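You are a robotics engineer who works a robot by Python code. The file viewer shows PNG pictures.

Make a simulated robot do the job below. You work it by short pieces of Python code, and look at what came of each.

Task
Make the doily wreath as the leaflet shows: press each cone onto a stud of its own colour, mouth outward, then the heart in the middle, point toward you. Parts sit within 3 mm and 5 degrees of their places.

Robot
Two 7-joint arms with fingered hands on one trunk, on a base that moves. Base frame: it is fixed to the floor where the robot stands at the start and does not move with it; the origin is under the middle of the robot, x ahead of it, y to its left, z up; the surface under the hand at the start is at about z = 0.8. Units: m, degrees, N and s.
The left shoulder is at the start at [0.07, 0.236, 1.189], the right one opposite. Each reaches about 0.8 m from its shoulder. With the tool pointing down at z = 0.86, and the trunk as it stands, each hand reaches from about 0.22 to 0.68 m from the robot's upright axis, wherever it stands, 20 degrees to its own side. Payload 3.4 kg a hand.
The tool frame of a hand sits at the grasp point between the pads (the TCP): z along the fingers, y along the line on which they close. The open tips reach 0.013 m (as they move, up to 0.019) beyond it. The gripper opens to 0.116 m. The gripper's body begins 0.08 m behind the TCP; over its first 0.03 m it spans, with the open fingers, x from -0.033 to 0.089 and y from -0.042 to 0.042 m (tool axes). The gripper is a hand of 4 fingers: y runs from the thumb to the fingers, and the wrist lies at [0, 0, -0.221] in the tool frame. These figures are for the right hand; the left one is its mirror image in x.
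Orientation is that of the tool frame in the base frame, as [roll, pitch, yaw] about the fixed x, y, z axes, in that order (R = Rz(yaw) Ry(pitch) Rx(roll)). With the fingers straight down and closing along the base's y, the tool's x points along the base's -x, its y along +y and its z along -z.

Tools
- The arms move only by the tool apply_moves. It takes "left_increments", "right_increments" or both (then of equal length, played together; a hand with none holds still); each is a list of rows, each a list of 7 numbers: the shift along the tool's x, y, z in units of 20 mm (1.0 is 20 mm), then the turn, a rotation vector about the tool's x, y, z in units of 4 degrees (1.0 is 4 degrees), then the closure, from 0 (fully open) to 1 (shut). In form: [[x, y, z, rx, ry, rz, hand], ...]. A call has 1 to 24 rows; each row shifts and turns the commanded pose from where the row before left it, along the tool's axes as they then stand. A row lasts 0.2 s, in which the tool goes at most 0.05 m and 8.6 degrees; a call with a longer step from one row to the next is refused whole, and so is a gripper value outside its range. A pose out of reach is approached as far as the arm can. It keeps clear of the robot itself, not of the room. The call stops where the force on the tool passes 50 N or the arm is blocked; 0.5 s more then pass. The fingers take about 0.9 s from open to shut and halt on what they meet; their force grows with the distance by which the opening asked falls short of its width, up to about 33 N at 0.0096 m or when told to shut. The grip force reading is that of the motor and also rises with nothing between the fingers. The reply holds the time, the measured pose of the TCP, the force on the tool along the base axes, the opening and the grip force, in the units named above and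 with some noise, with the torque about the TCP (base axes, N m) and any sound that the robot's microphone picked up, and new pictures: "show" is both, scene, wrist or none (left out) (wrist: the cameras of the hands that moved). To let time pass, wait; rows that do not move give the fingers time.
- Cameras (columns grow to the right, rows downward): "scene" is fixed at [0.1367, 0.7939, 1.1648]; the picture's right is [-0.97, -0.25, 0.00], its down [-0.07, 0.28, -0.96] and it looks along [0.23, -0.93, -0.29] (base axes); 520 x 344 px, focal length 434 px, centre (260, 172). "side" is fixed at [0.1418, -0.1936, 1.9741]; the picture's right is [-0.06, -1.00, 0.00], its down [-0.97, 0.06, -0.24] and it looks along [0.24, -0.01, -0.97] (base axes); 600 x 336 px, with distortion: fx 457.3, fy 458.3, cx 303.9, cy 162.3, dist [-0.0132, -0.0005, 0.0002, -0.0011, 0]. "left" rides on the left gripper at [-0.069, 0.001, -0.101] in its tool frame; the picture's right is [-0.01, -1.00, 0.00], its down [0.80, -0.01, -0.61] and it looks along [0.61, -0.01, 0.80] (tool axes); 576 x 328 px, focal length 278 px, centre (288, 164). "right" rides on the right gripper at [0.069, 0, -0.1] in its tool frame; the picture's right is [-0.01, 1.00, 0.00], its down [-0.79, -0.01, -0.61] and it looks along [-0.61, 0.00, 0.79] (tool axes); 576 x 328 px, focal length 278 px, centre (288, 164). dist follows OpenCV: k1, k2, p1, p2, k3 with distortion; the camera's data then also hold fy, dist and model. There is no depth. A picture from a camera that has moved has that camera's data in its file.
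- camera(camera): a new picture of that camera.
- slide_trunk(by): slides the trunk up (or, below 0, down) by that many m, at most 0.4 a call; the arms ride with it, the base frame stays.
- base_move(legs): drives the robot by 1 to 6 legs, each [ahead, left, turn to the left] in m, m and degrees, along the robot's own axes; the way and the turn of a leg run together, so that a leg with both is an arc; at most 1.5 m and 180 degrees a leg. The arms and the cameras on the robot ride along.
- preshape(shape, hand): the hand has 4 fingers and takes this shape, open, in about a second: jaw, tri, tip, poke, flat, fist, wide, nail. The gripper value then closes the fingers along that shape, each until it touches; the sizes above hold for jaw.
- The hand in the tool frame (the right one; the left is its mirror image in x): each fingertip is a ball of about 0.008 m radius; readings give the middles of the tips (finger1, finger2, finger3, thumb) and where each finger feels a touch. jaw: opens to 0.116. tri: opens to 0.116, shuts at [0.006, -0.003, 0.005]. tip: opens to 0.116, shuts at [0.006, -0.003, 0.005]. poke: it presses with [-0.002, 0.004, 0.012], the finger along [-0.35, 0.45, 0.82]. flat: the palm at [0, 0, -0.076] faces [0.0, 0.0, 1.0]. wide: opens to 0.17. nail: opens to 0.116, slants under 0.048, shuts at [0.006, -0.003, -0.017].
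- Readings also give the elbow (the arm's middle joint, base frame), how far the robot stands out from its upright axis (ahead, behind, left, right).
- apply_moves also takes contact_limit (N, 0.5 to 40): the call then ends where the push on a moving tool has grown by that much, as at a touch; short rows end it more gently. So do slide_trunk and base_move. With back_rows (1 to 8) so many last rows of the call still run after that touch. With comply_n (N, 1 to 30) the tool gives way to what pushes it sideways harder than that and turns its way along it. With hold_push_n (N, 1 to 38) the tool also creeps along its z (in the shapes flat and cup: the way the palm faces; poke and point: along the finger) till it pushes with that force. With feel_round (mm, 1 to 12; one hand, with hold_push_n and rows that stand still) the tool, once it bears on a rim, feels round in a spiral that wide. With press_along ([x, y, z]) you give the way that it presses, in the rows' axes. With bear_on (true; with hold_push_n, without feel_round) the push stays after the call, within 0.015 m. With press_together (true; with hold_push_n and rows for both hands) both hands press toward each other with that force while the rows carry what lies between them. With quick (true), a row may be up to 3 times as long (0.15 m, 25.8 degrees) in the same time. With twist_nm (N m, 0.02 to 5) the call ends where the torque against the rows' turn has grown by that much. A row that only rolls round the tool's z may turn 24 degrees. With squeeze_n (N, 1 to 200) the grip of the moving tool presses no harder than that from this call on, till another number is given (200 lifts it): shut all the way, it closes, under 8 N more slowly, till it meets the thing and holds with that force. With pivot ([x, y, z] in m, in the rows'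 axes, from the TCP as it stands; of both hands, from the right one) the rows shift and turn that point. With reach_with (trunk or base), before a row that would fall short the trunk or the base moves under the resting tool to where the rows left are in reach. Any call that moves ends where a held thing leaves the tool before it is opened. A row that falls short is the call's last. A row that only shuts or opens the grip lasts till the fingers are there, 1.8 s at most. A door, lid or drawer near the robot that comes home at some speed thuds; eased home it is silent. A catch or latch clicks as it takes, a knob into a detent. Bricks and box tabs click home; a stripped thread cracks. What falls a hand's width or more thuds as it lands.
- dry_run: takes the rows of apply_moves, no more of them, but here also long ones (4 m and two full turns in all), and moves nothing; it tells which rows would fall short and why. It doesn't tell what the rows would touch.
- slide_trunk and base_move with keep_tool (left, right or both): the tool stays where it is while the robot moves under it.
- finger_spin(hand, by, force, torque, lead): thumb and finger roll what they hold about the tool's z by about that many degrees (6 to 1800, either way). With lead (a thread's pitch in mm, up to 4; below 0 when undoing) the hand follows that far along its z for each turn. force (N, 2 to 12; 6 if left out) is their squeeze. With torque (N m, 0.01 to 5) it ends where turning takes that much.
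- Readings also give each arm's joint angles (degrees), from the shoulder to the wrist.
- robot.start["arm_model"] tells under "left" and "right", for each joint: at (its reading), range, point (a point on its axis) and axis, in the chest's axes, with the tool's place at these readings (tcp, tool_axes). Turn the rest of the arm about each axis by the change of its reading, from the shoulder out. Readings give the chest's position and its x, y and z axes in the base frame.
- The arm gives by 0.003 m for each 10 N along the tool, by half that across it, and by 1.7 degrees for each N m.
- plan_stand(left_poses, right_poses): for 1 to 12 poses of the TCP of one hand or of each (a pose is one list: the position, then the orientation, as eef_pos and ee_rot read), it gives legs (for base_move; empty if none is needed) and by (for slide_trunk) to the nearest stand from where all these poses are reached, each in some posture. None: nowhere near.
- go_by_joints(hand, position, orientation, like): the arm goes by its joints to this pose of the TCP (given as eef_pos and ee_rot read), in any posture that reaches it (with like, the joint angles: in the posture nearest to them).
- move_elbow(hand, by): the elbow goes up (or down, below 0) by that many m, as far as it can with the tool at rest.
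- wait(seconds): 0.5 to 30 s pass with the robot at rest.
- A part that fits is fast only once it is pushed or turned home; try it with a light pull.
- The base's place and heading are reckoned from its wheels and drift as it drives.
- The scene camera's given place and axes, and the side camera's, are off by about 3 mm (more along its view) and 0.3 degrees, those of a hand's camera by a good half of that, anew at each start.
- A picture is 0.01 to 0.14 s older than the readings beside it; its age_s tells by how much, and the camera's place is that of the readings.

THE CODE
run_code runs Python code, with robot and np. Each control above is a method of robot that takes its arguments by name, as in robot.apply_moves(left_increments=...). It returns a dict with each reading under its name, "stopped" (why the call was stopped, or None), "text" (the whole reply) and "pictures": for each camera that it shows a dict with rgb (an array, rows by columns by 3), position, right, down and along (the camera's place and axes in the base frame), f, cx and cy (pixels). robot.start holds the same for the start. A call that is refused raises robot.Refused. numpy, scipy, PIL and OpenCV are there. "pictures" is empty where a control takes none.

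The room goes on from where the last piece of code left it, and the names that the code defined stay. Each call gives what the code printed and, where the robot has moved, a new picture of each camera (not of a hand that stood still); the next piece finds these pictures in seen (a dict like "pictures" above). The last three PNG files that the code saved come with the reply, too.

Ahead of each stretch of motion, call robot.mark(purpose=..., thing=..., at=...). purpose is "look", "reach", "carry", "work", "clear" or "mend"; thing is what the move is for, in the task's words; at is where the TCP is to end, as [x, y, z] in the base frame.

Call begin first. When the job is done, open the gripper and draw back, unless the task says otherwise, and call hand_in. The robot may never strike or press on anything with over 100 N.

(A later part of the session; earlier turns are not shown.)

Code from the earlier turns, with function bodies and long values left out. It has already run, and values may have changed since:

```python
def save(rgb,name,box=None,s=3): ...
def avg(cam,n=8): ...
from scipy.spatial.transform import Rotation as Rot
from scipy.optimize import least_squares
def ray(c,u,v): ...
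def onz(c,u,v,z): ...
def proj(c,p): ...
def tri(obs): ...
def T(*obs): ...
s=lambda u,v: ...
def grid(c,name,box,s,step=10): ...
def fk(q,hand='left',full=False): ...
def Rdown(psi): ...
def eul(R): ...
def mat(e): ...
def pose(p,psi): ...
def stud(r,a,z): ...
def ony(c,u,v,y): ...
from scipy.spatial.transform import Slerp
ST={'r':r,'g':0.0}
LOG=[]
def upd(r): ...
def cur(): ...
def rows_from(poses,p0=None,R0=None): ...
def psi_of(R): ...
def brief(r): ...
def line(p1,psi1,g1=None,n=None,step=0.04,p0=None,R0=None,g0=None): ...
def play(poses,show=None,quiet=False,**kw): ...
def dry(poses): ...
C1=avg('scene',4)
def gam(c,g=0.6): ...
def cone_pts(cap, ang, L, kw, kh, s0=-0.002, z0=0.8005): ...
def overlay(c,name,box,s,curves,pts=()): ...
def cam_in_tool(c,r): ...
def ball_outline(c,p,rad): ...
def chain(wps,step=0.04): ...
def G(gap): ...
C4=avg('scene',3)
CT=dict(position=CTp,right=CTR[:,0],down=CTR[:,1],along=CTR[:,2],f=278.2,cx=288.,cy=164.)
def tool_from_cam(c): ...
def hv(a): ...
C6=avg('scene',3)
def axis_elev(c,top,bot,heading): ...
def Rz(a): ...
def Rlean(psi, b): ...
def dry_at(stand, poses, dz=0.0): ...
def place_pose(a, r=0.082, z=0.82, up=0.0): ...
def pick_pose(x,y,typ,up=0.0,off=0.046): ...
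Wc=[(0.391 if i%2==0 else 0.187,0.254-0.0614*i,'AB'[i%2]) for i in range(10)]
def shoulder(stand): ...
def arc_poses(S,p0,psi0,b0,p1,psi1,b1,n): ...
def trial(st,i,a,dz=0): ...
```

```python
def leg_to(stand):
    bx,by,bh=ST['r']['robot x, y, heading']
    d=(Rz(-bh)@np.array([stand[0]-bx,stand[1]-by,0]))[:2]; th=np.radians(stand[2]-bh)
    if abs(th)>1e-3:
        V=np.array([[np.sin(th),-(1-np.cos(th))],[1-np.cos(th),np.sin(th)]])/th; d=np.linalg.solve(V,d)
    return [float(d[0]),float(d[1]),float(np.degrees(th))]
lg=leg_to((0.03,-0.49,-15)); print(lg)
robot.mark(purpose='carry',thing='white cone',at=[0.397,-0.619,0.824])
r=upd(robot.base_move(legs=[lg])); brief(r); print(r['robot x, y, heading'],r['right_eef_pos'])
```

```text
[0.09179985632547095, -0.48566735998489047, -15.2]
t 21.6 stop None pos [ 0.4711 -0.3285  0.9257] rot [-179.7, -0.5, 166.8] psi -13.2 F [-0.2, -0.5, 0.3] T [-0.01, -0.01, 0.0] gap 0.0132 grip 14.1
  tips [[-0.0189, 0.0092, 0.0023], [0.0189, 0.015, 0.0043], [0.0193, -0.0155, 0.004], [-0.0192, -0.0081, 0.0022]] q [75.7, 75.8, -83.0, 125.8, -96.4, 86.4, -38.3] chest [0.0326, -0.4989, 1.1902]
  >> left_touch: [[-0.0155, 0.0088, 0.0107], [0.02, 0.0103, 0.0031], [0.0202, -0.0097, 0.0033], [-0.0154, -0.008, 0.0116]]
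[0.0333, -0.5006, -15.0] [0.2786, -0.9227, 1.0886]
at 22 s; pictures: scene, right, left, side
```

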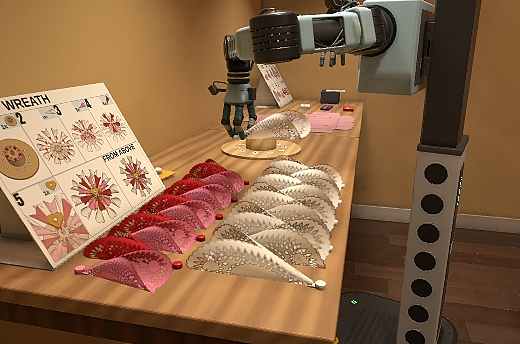

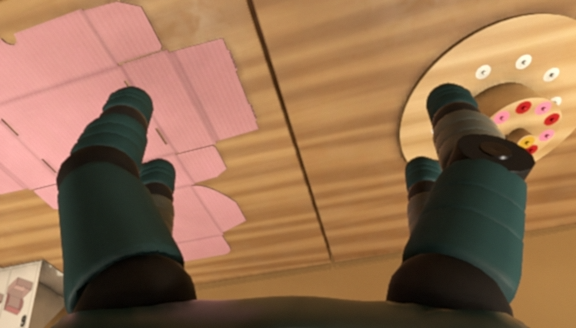

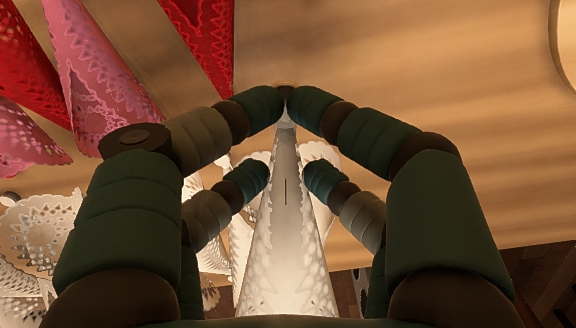

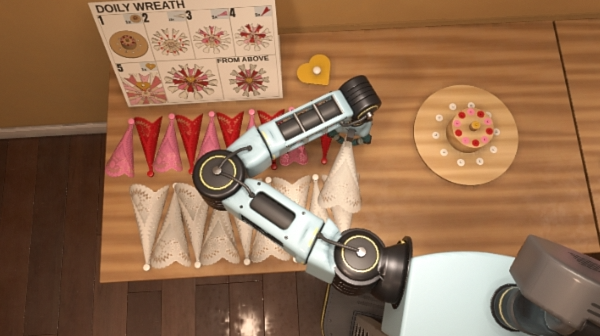

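```python
S7=avg('side',8); R7=avg('right',4)
CAPT=np.array([-0.0159,0.0006,0.0182])   # cap's bottom centre in the tool frame
def tcp_for(pcap,R,capt=None): return np.asarray(pcap)-R@(CAPT if capt is None else capt)
R1=Rlean(-18,6); tgt=tcp_for(stud(0.082,162,0.875),R1)
p,R=cur()
def smooth(wps,vmax=0.04,wmax=7.5,ease=True):
    # wps: list of (p,R,g); flowing path through them from the present pose
    from scipy.interpolate import PchipInterpolator
    from scipy.spatial.transform import RotationSpline
    p0,R0=cur(); W=[(p0,R0,ST['g'])]+[(np.asarray(a,float),b,c) for a,b,c in wps]
    d=[0]
    for (a,Ra,_),(b,Rb,_) in zip(W[:-1],W[1:]):
        d.append(d[-1]+max(np.linalg.norm(b-a)/vmax,np.degrees(Rot.from_matrix(Ra.T@Rb).magnitude())/wmax,0.3))
    d=np.array(d); fp=PchipInterpolator(d,np.array([w[0] for w in W])); sl=Slerp(d,Rot.from_matrix([w[1] for w in W]))
    n=max(1,int(np.ceil(d[-1]+(0.9 if ease and d[-1]>1.5 else 0))))
    while True:
        w=np.ones(n)
        if ease and n>=4: w[0]=0.6; w[-1]=0.45
        s=np.clip(np.cumsum(w)/w.sum()*d[-1],0,d[-1])
        out=[(fp(x),sl(x).as_matrix(),float(np.interp(x,d,[k[2] for k in W]))) for x in s]
        rw=np.array(rows_from(out,p0,R0))
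        if np.linalg.norm(rw[:,:3],axis=1).max()*0.02<0.048 and np.linalg.norm(rw[:,3:6],axis=1).max()*4<8.4: return out
        n+=1
ps=smooth([(tgt+[0.01,0.06,0.035],Rlean(-17,5),1.0),(tgt,R1,1.0)])
print(len(ps),dry(ps))
r=play(ps,show='wrist')
L8=avg('left',3); grid(gam(L8),'a.png',(0,0,576,328),3,20)
```

```text
9 every row is in reach
left fingertips at the last pose, as now bent (base frame): [[0.416, -0.619, 0.891], [0.382, -0.601, 0.885], [0.373, -0.63, 0.885], [0.411, -0.635, 0.891]]
t 23.9 stop None pos [ 0.3942 -0.6227  0.8925] rot [179.9, 5.9, 161.9] psi -18.1 F [-0.3, 0.7, -0.8] T [0.03, -0.01, 0.02] gap 0.0131 grip 14.4
  tips [[-0.0193, 0.0076, 0.0021], [0.0189, 0.015, 0.0043], [0.0193, -0.0155, 0.004], [-0.0192, -0.0081, 0.0022]] q [75.3, 15.8, -90.2, 106.5, -110.8, 89.8, -2.4] chest [0.0348, -0.5027, 1.1874]
  >> left_touch: [[-0.0154, 0.0102, 0.0113], [0.0202, 0.0104, 0.0032], [0.0208, -0.0101, 0.003], [-0.0156, -0.0077, 0.0108]]
  >> left joints allow a turn about the tool's z of: [170.0, -190.0]
at 24 s; pictures: scene, left, side, a.png
```

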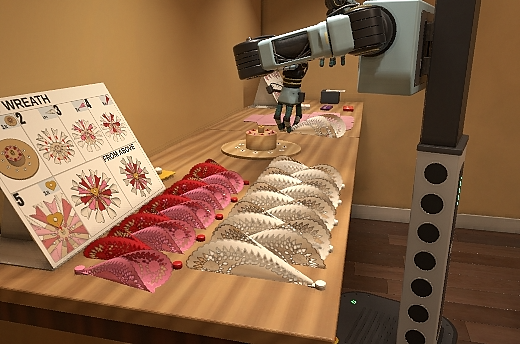

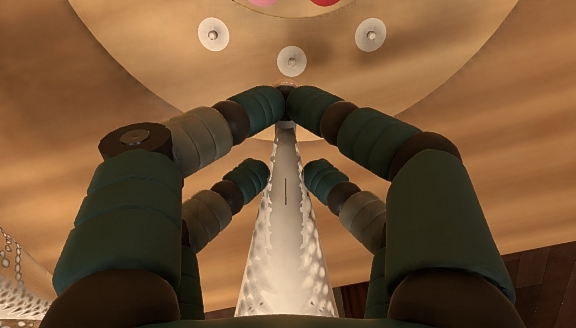

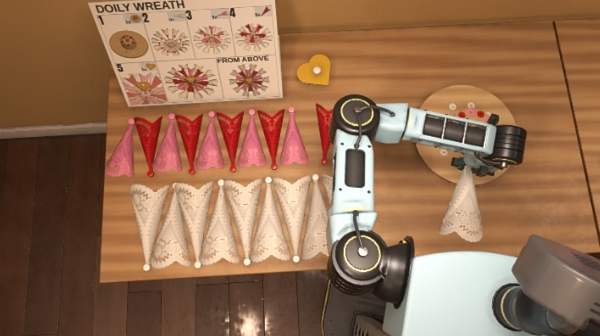

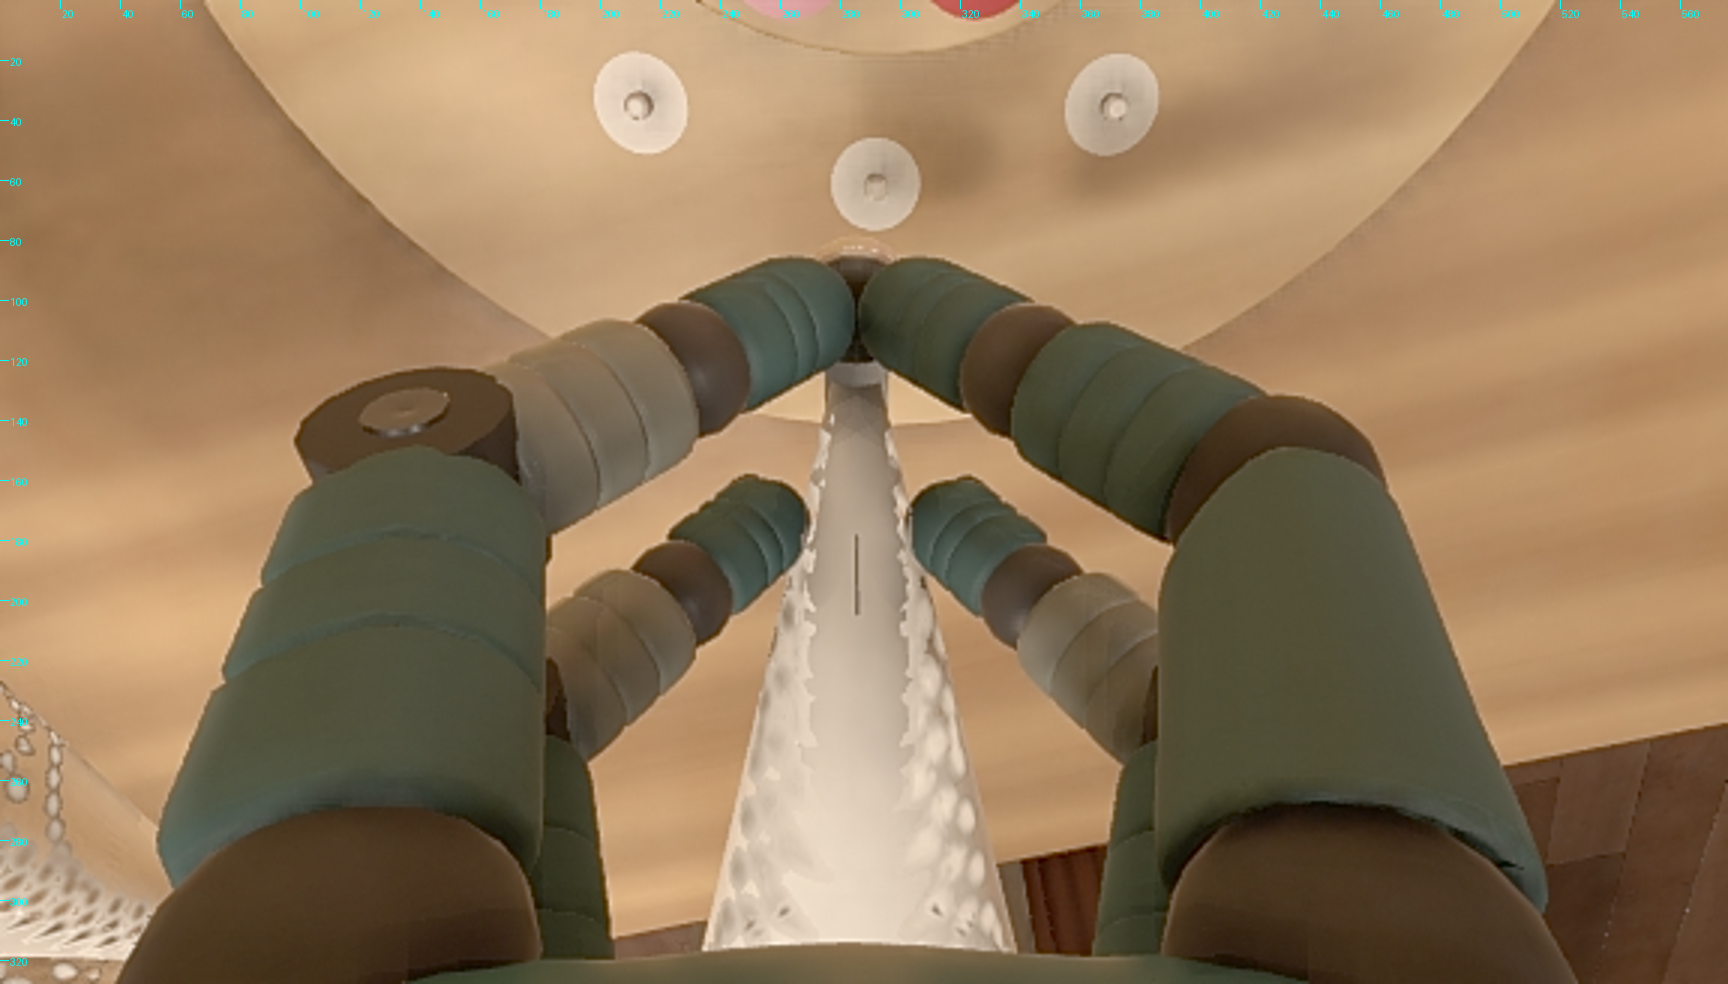

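```python
from scipy.ndimage import map_coordinates, gaussian_filter1d
def samp(c,P,ch=None):
    uv=proj(c,P); im=np.asarray(c['rgb'],float)
    return np.stack([map_coordinates(im[...,k],[uv[...,1]-0.5,uv[...,0]-0.5],order=1,mode='constant',cval=np.nan) for k in range(3)],-1)
def feat(rgb,kind):
    s=rgb.sum(-1)+8
    if kind=='white': return rgb[...,2]/s*3
    if kind=='pink': return (rgb[...,2]-rgb[...,1])/s*3
    if kind=='red': return (rgb[...,0]-2*rgb[...,1])/s*1.0
    if kind=='gold': return -rgb[...,2]/s*3
    if kind=='lum': return np.log(s)
def fit_circle(c,p0,rad,kind,search=0.004,angs=None,free_r=False,iters=3,minfrac=0.35):
    p=np.array(p0,float); A=np.radians(np.arange(0,360,5.) if angs is None else np.asarray(angs,float))
    D=np.stack([np.cos(A),np.sin(A),0*A],-1); rr_=rad
    for it in range(iters):
        w=search if it==0 else min(search,0.0016)
        rs=np.arange(max(rr_-w,0.003),rr_+w,0.0001)
        F=feat(samp(c,p+D[:,None,:]*rs[None,:,None]),kind)
        ok=np.isfinite(F).all(1); F=np.nan_to_num(F)
        g=-gaussian_filter1d(F,3,axis=1,order=1); k=g.argmax(1); m=g.max(1)
        ok&=(k>0)&(k<len(rs)-1); 
        if ok.sum()<6: return None
        ok&=m>0.35*np.percentile(m[ok],75)
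        E=(p+D*rs[k][:,None])[ok,:2]
        def res(x): return (np.linalg.norm(E-x[:2],axis=1)-(x[2] if free_r else rad))*1000
        s=least_squares(res,[p[0],p[1],rr_],loss='cauchy',f_scale=0.25,x_scale=1e-3)
        p[:2]=s.x[:2]; rr_=s.x[2] if free_r else rad
    inl=np.abs(res(s.x))<0.4
    return dict(p=p,r=rr_,frac=inl.sum()/len(A),rms=float(np.sqrt(np.mean(res(s.x)[inl]**2))) if inl.any() else 9)
ZB=0.806
for uv in ((213.5,34.5),(291.8,61),(370.5,35)):
    print(fit_circle(L8,onz(L8,*uv,ZB),0.009,'white',free_r=True))
# side camera pattern
obs=[]
for a in range(18,360,36):
    f=fit_circle(S7,stud(0.082,a,ZB)+[-0.004,0,0],0.009,'white',search=0.006)
    print(a,f)
grid(S7,'a.png',(410,80,525,190),10)
```

```text
{'p': array([ 0.4435, -0.5881,  0.806 ]), 'r': np.float64(0.009787758026294354), 'frac': np.float64(1.0), 'rms': 0.07051796824361724}
{'p': array([ 0.4132, -0.6298,  0.806 ]), 'r': np.float64(0.009846363548454943), 'frac': np.float64(1.0), 'rms': 0.08577389156978822}
{'p': array([ 0.4133, -0.6815,  0.806 ]), 'r': np.float64(0.009793896804983578), 'frac': np.float64(1.0), 'rms': 0.07843431982762084}
18 {'p': array([ 0.565, -0.624,  0.806]), 'r': 0.009, 'frac': np.float64(0.4166666666666667), 'rms': 0.22821140151416303}
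54 {'p': array([ 0.5355, -0.5833,  0.806 ]), 'r': 0.009, 'frac': np.float64(0.25), 'rms': 0.14895772080570868}
90 {'p': array([ 0.4881, -0.5687,  0.806 ]), 'r': 0.009, 'frac': np.float64(0.3472222222222222), 'rms': 0.21289183717707114}
126 {'p': array([ 0.4396, -0.5843,  0.806 ]), 'r': 0.009, 'frac': np.float64(0.4027777777777778), 'rms': 0.19578156568757418}
162 {'p': array([ 0.4083, -0.6244,  0.806 ]), 'r': 0.009, 'frac': np.float64(0.3888888888888889), 'rms': 0.18560585176690064}
198 {'p': array([ 0.4097, -0.676 ,  0.806 ]), 'r': 0.009, 'frac': np.float64(0.3055555555555556), 'rms': 0.18050606951190937}
234 {'p': array([ 0.4391, -0.7173,  0.806 ]), 'r': 0.009, 'frac': np.float64(0.3333333333333333), 'rms': 0.16840782353141706}
270 {'p': array([ 0.4867, -0.734 ,  0.806 ]), 'r': 0.009, 'frac': np.float64(0.375), 'rms': 0.20658890608546068}
306 {'p': array([ 0.5362, -0.7182,  0.806 ]), 'r': 0.009, 'frac': np.float64(0.3333333333333333), 'rms': 0.2255261840988413}
342 {'p': array([ 0.5668, -0.6762,  0.806 ]), 'r': 0.009, 'frac': np.float64(0.18055555555555555), 'rms': 0.17048286866633836}
at 24 s; pictures: a.png
```

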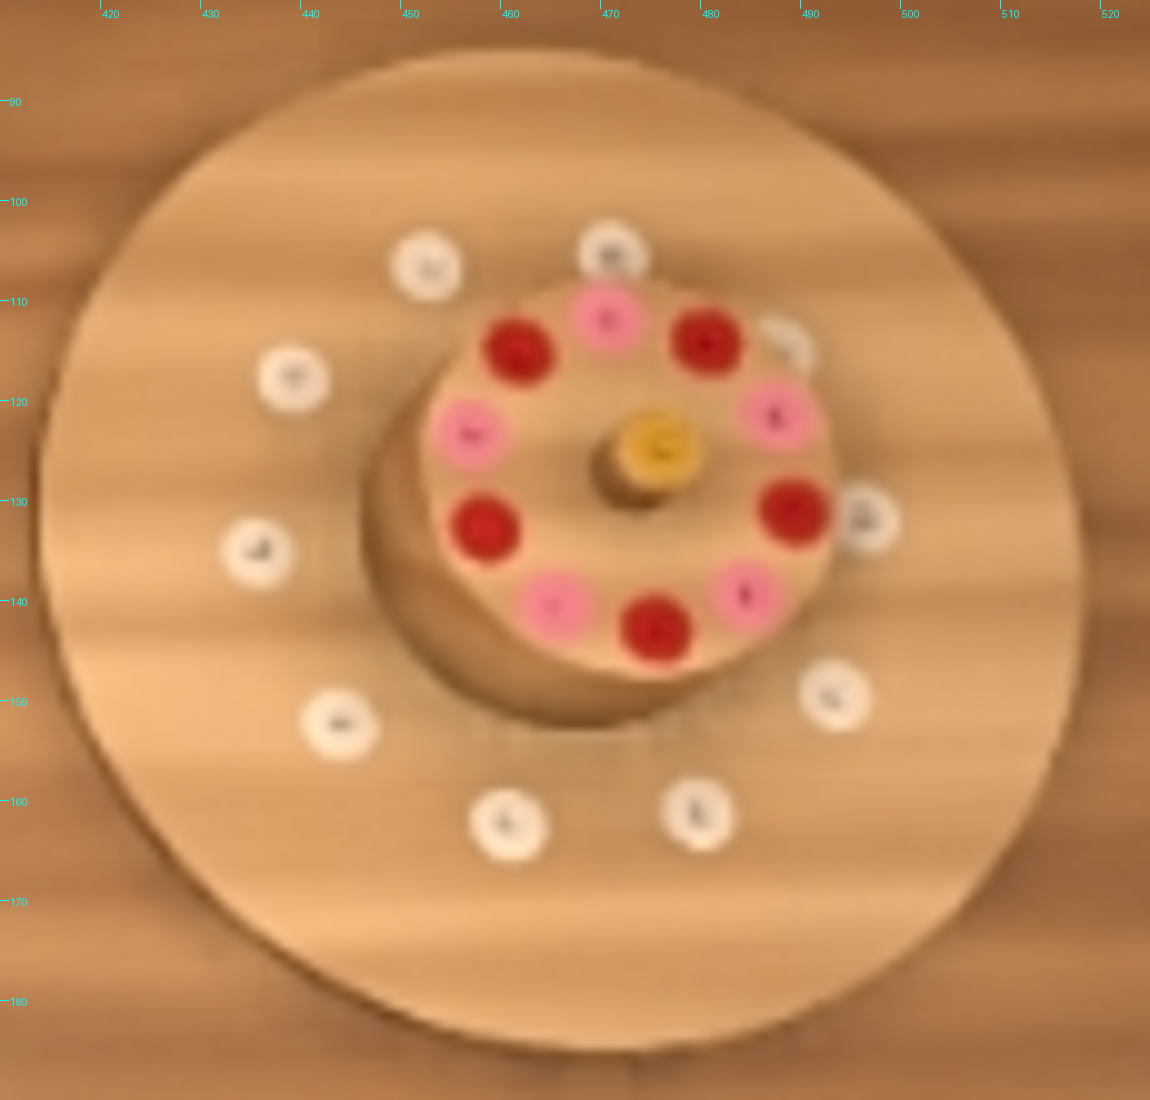

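```python
tgt=tcp_for([0.4132,-0.6298,ZB+0.028],R1)
r=play(smooth([(tgt,R1,1.0)],vmax=0.02),show='wrist')
L9=avg('left',3); grid(gam(L9),'a.png',(160,0,420,160),6,10)
F8=[];F9=[]
for q in ([0.4435,-0.5881,ZB],[0.4132,-0.6298,ZB],[0.4133,-0.6815,ZB]):
    f8=fit_circle(L8,q,0.0098,'white'); f9=fit_circle(L9,q,0.0098,'white',search=0.003); print(f8,f9)
    print('  tri',tri([(L8,*proj(L8,f8['p'])),(L9,*proj(L9,f9['p']))]))
print(tool_from_cam(L9)[0],tgt)
```

```text
t 25.2 stop None pos [ 0.396  -0.6236  0.8482] rot [-179.8, 6.1, 162.0] psi -18.0 F [0.0, -0.6, -0.3] T [0.02, -0.01, 0.01] gap 0.0124 grip 13.7
  tips [[-0.0193, 0.0076, 0.0021], [0.0189, 0.015, 0.0043], [0.0193, -0.0155, 0.004], [-0.0192, -0.0081, 0.0022]] q [71.8, 15.3, -93.8, 103.2, -115.3, 85.2, -3.3] chest [0.0348, -0.5028, 1.1874]
  >> left_touch: [[-0.016, 0.0091, 0.0112], [0.0205, 0.0104, 0.0027], [0.0196, -0.0103, 0.003], [-0.0157, -0.0083, 0.0111]]
  >> left joints allow a turn about the tool's z of: [170.0, -210.0]
{'p': array([ 0.4435, -0.5881,  0.806 ]), 'r': 0.0098, 'frac': np.float64(1.0), 'rms': 0.07362447434361481} {'p': array([ 0.4427, -0.5894,  0.806 ]), 'r': 0.0098, 'frac': np.float64(1.0), 'rms': 0.052699918818929}
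  tri (array([ 0.4425, -0.5851,  0.7942]), [array([0.6, 0.8]), array([-0.8, -1. ])])
{'p': array([ 0.4132, -0.6298,  0.806 ]), 'r': 0.0098, 'frac': np.float64(1.0), 'rms': 0.09859685865358968} {'p': array([ 0.4125, -0.6316,  0.806 ]), 'r': 0.0098, 'frac': np.float64(0.5416666666666666), 'rms': 0.0859613846452592}
  tri (array([ 0.4133, -0.6308,  0.8078]), [array([ 1.4, -0. ]), array([-1.8, -0. ])])
{'p': array([ 0.4133, -0.6815,  0.806 ]), 'r': 0.0098, 'frac': np.float64(1.0), 'rms': 0.08159715362481886} {'p': array([ 0.4127, -0.6835,  0.806 ]), 'r': 0.0098, 'frac': np.float64(1.0), 'rms': 0.06976498318328433}
  tri (array([ 0.4173, -0.6778,  0.8248]), [array([ 0.8, -1. ]), array([-1. ,  1.1])])
[ 0.3968 -0.6251  0.8486] [ 0.3962 -0.6249  0.8504]
at 25 s; pictures: scene, left, side, a.png
```

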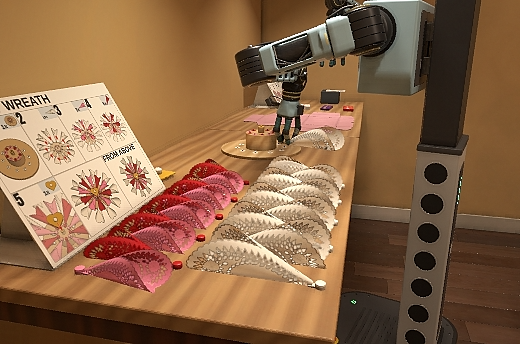

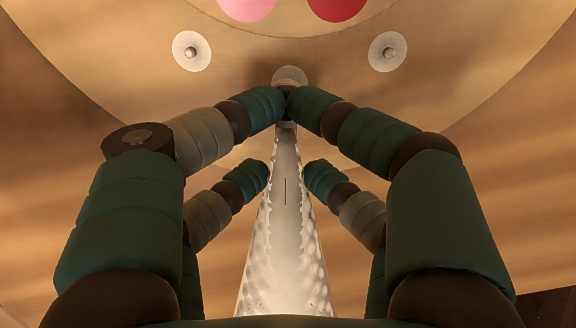

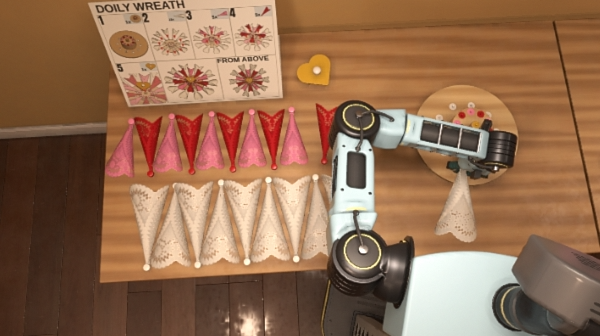

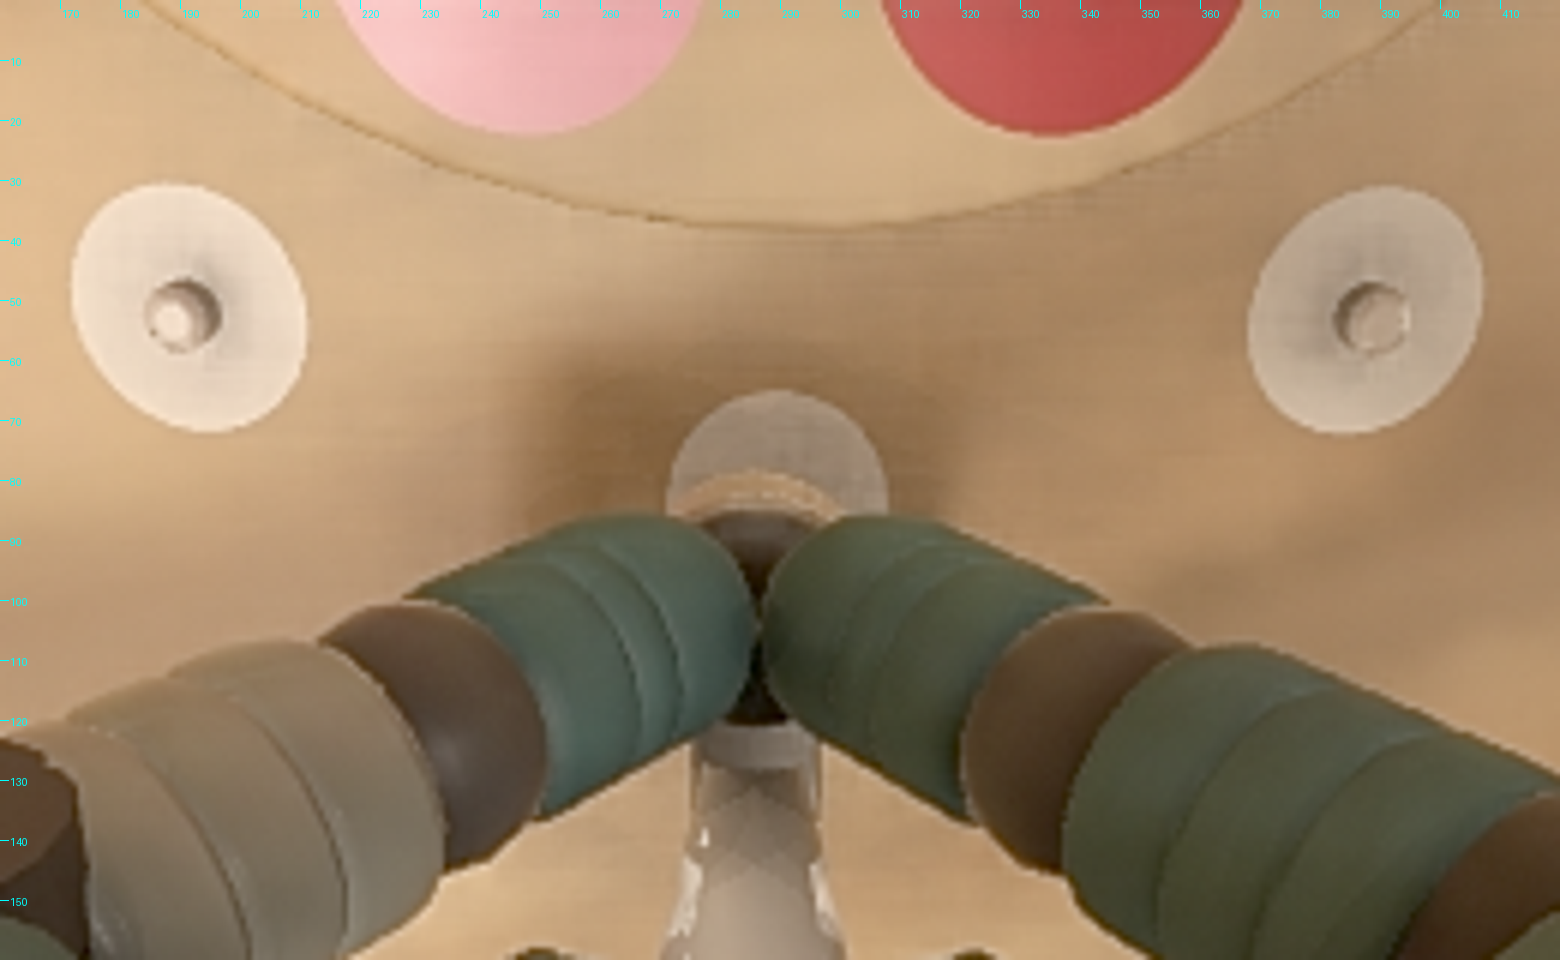

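```python
ZB=0.8078
def world_pt_tool(c,p):
    t,R=tool_from_cam(c); return R.T@(np.asarray(p)-t)
fs=[fit_circle(L9,q,0.0096,'white',search=0.003) for q in ([0.443,-0.590,ZB],[0.413,-0.6316,ZB],[0.413,-0.683,ZB])]
for f in fs: print(f)
def onplane_tool(u,v,p0,n):
    o,d=ray(CT,u,v); return o+d*((p0-o)@n)/(d@n)
nrm=Rlean(0,6).T@np.array([0,0,1.])
a=onplane_tool(285.6,84.9,np.array([-0.017,0,0.0108]),nrm); b=onplane_tool(285.6,120.7,np.array([-0.017,0,0.0108]),nrm)
print(a,b,np.linalg.norm(a-b)); CAPT=(a+b)/2-0.008*nrm; print('CAPT',CAPT)
tp,tR=tool_from_cam(L9)
def pattern(pts,angs,r):
    pts=np.array(pts)[:,:2]; M=np.array([hv(a)[:2]*r for a in angs])
    def f(x): return (pts-(x[:2]+M@Rz(x[2])[:2,:2].T)).ravel()*1000
    s=least_squares(f,[*(pts-M).mean(0),0],x_scale=[1e-3,1e-3,1]); return s.x,np.round(s.fun,2)
x,e=pattern([f['p'] for f in fs],[126,162,198],0.0827); print(x,e)
sp=fs[1]['p']; print('cap now',tp+tR@CAPT,'stud',sp, 'psi',psi_of(tR), eul(tR))
```

```text
{'p': array([ 0.4428, -0.5901,  0.8078]), 'r': 0.0096, 'frac': np.float64(1.0), 'rms': 0.11158516811790312}
{'p': array([ 0.4131, -0.6317,  0.8078]), 'r': 0.0096, 'frac': np.float64(0.5416666666666666), 'rms': 0.10991857472158727}
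{'p': array([ 0.4132, -0.683 ,  0.8078]), 'r': 0.0096, 'frac': np.float64(1.0), 'rms': 0.12906783201031605}
[-0.0246  0.0008  0.0116] [-0.0088  0.0007  0.0099] 0.01584399760023398
CAPT [-0.0159  0.0008  0.0187]
[ 0.4918 -0.6568  0.3204] [-0.01  0.12  0.09  0.01 -0.08 -0.13]
cap now [ 0.414  -0.63    0.8316] stud [ 0.4131 -0.6317  0.8078] psi -17.962641780755334 [-179.8309    6.1207  162.0374]
at 25 s; pictures: none, as the robot has not moved
```

```python
def playc(poses,c,show=None,quiet=False,**kw):
    # rows relative to the tool pose that belongs to picture c
    p0,R0=tool_from_cam(c); rows=rows_from(poses,p0,R0)
    if show: kw['show']=show
    r=upd(robot.apply_moves(left_increments=rows,**kw)); ST['g']=poses[-1][2]; LOG.append(r)
    if not quiet: brief(r)
    return r
robot.mark(purpose='work',thing='white cone',at=list(map(float,tcp_for(sp,R1))))
Rp=Rlean(-17.7,6)
ps=[(tcp_for(sp+[0,0,h],Rp),Rp,1.0) for h in (0.016,0.010,0.007,0.005,0.0035,0.002,0.0005,-0.001,-0.0025,-0.004)]
r=playc(ps,L9,show='wrist',contact_limit=4)
La=r['pictures']['left']; grid(gam(La),'a.png',(160,0,420,160),6,10)
tp,tR=tool_from_cam(La); print('cap',tp+tR@CAPT)
```

```text
t 27.9 stop stopped in row 10 (left hand): the force on the tool changed by as much as was asked; the commanded pose now lies on the row's line, as far along as the tool got pos [ 0.3957 -0.6252  0.8242] rot [-179.9, 6.1, 162.5] psi -17.5 F [-0.7, 0.6, 2.3] T [0.05, -0.07, 0.04] gap 0.0123 grip 14.1
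  tips [[-0.0193, 0.0076, 0.0021], [0.0189, 0.015, 0.0043], [0.0193, -0.0155, 0.004], [-0.0192, -0.0081, 0.0022]] q [69.7, 14.3, -95.9, 100.6, -117.7, 82.8, -3.1] chest [0.0344, -0.5028, 1.1873]
  >> left_touch: [[-0.016, 0.0072, 0.0103], [0.0199, 0.0099, 0.003], [0.0203, -0.0094, 0.0039], [-0.0154, -0.0078, 0.0107]]
  >> left joints allow a turn about the tool's z of: [170.0, -200.0]
  >> heard: snap
  >> stopped in row 10 (left hand): the force on the tool changed by as much as was asked; the commanded pose now lies on the row's line, as far along as the tool got
cap [ 0.4129 -0.6307  0.8066]
at 28 s; pictures: scene, left, side, a.png
```

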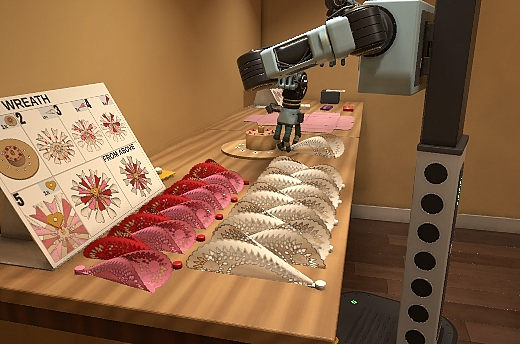

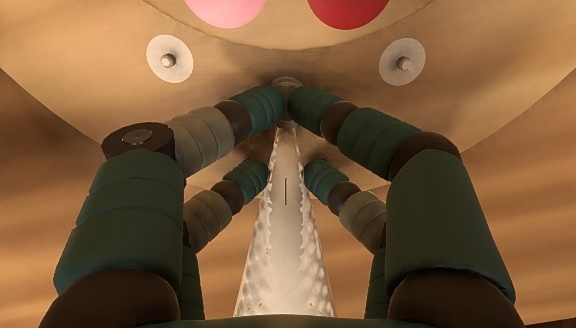

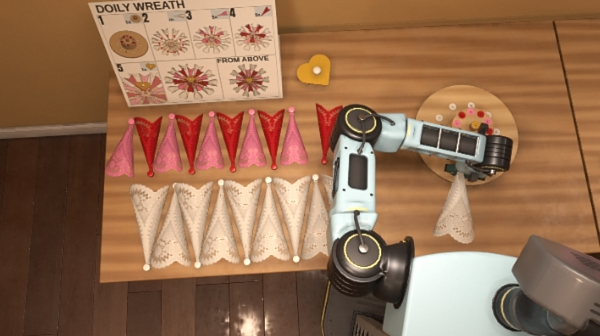

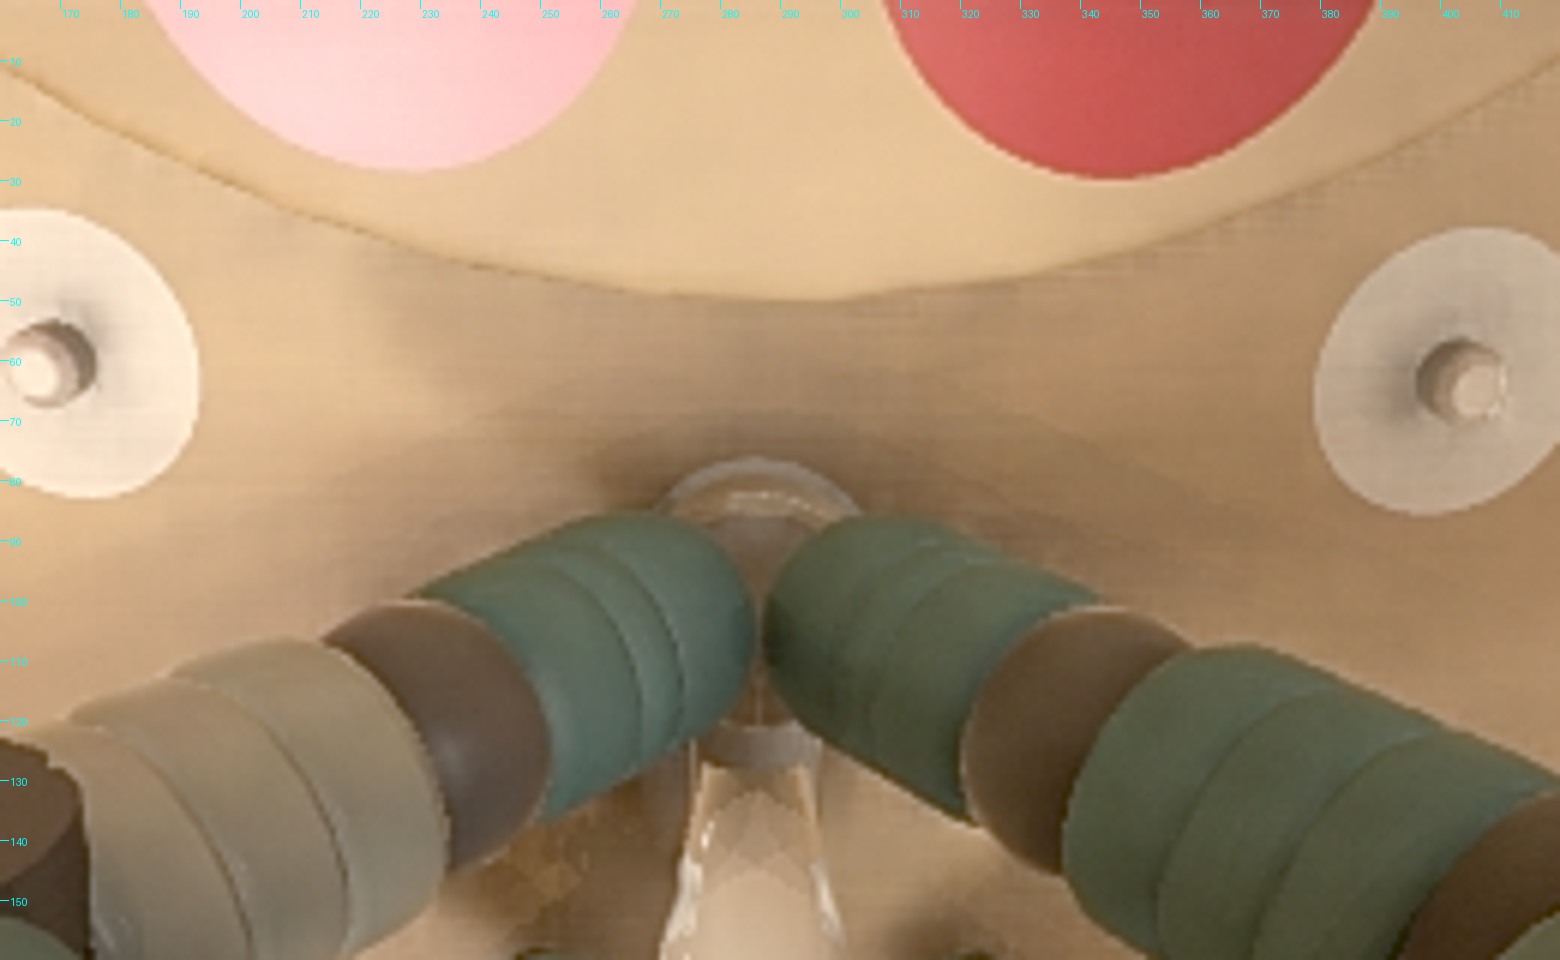

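```python
p,R=cur()
robot.mark(purpose='clear',thing='white cone',at=list(map(float,p+[0,0,0.1])))
ps=[(p,R,G(0.034))]+[(p+[0,0,h],R,G(0.034)) for h in (0.006,0.02,0.045,0.07)]
r=play(ps,show='wrist')
Lb=avg('left',3); grid(gam(Lb),'a.png',(130,0,450,328),4,20)
Cb=avg('scene',3); grid(gam(Cb),'b.png',(210,100,370,180),9)
f=fit_circle(Lb,[0.413,-0.631,ZB+0.008],0.008,'white',search=0.003); print(f)
print([fit_circle(Lb,q,0.0096,'white',search=0.003) for q in ([0.443,-0.590,ZB],[0.413,-0.683,ZB])])
```

```text
t 30.9 stop None pos [ 0.3967 -0.6256  0.8948] rot [179.9, 5.9, 162.3] psi -17.7 F [0.2, 0.1, 0.6] T [0.01, 0.04, -0.02] gap 0.0352 grip 0.0
  tips [[-0.019, 0.0241, 0.004], [0.0187, 0.0261, 0.0043], [0.0192, -0.0262, 0.0028], [-0.0187, -0.0249, 0.0051]] q [75.7, 15.2, -89.8, 105.6, -110.3, 90.1, -2.2] chest [0.0348, -0.503, 1.1873]
  >> left joints allow a turn about the tool's z of: [170.0, -190.0]
{'p': array([ 0.4124, -0.6308,  0.8158]), 'r': 0.008, 'frac': np.float64(0.5277777777777778), 'rms': 0.19351370842805782}
[{'p': array([ 0.4421, -0.5894,  0.8078]), 'r': 0.0096, 'frac': np.float64(1.0), 'rms': 0.13231653182477277}, {'p': array([ 0.4126, -0.682 ,  0.8078]), 'r': 0.0096, 'frac': np.float64(1.0), 'rms': 0.13582599648855667}]
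at 31 s; pictures: scene, left, side, a.png, b.png
```

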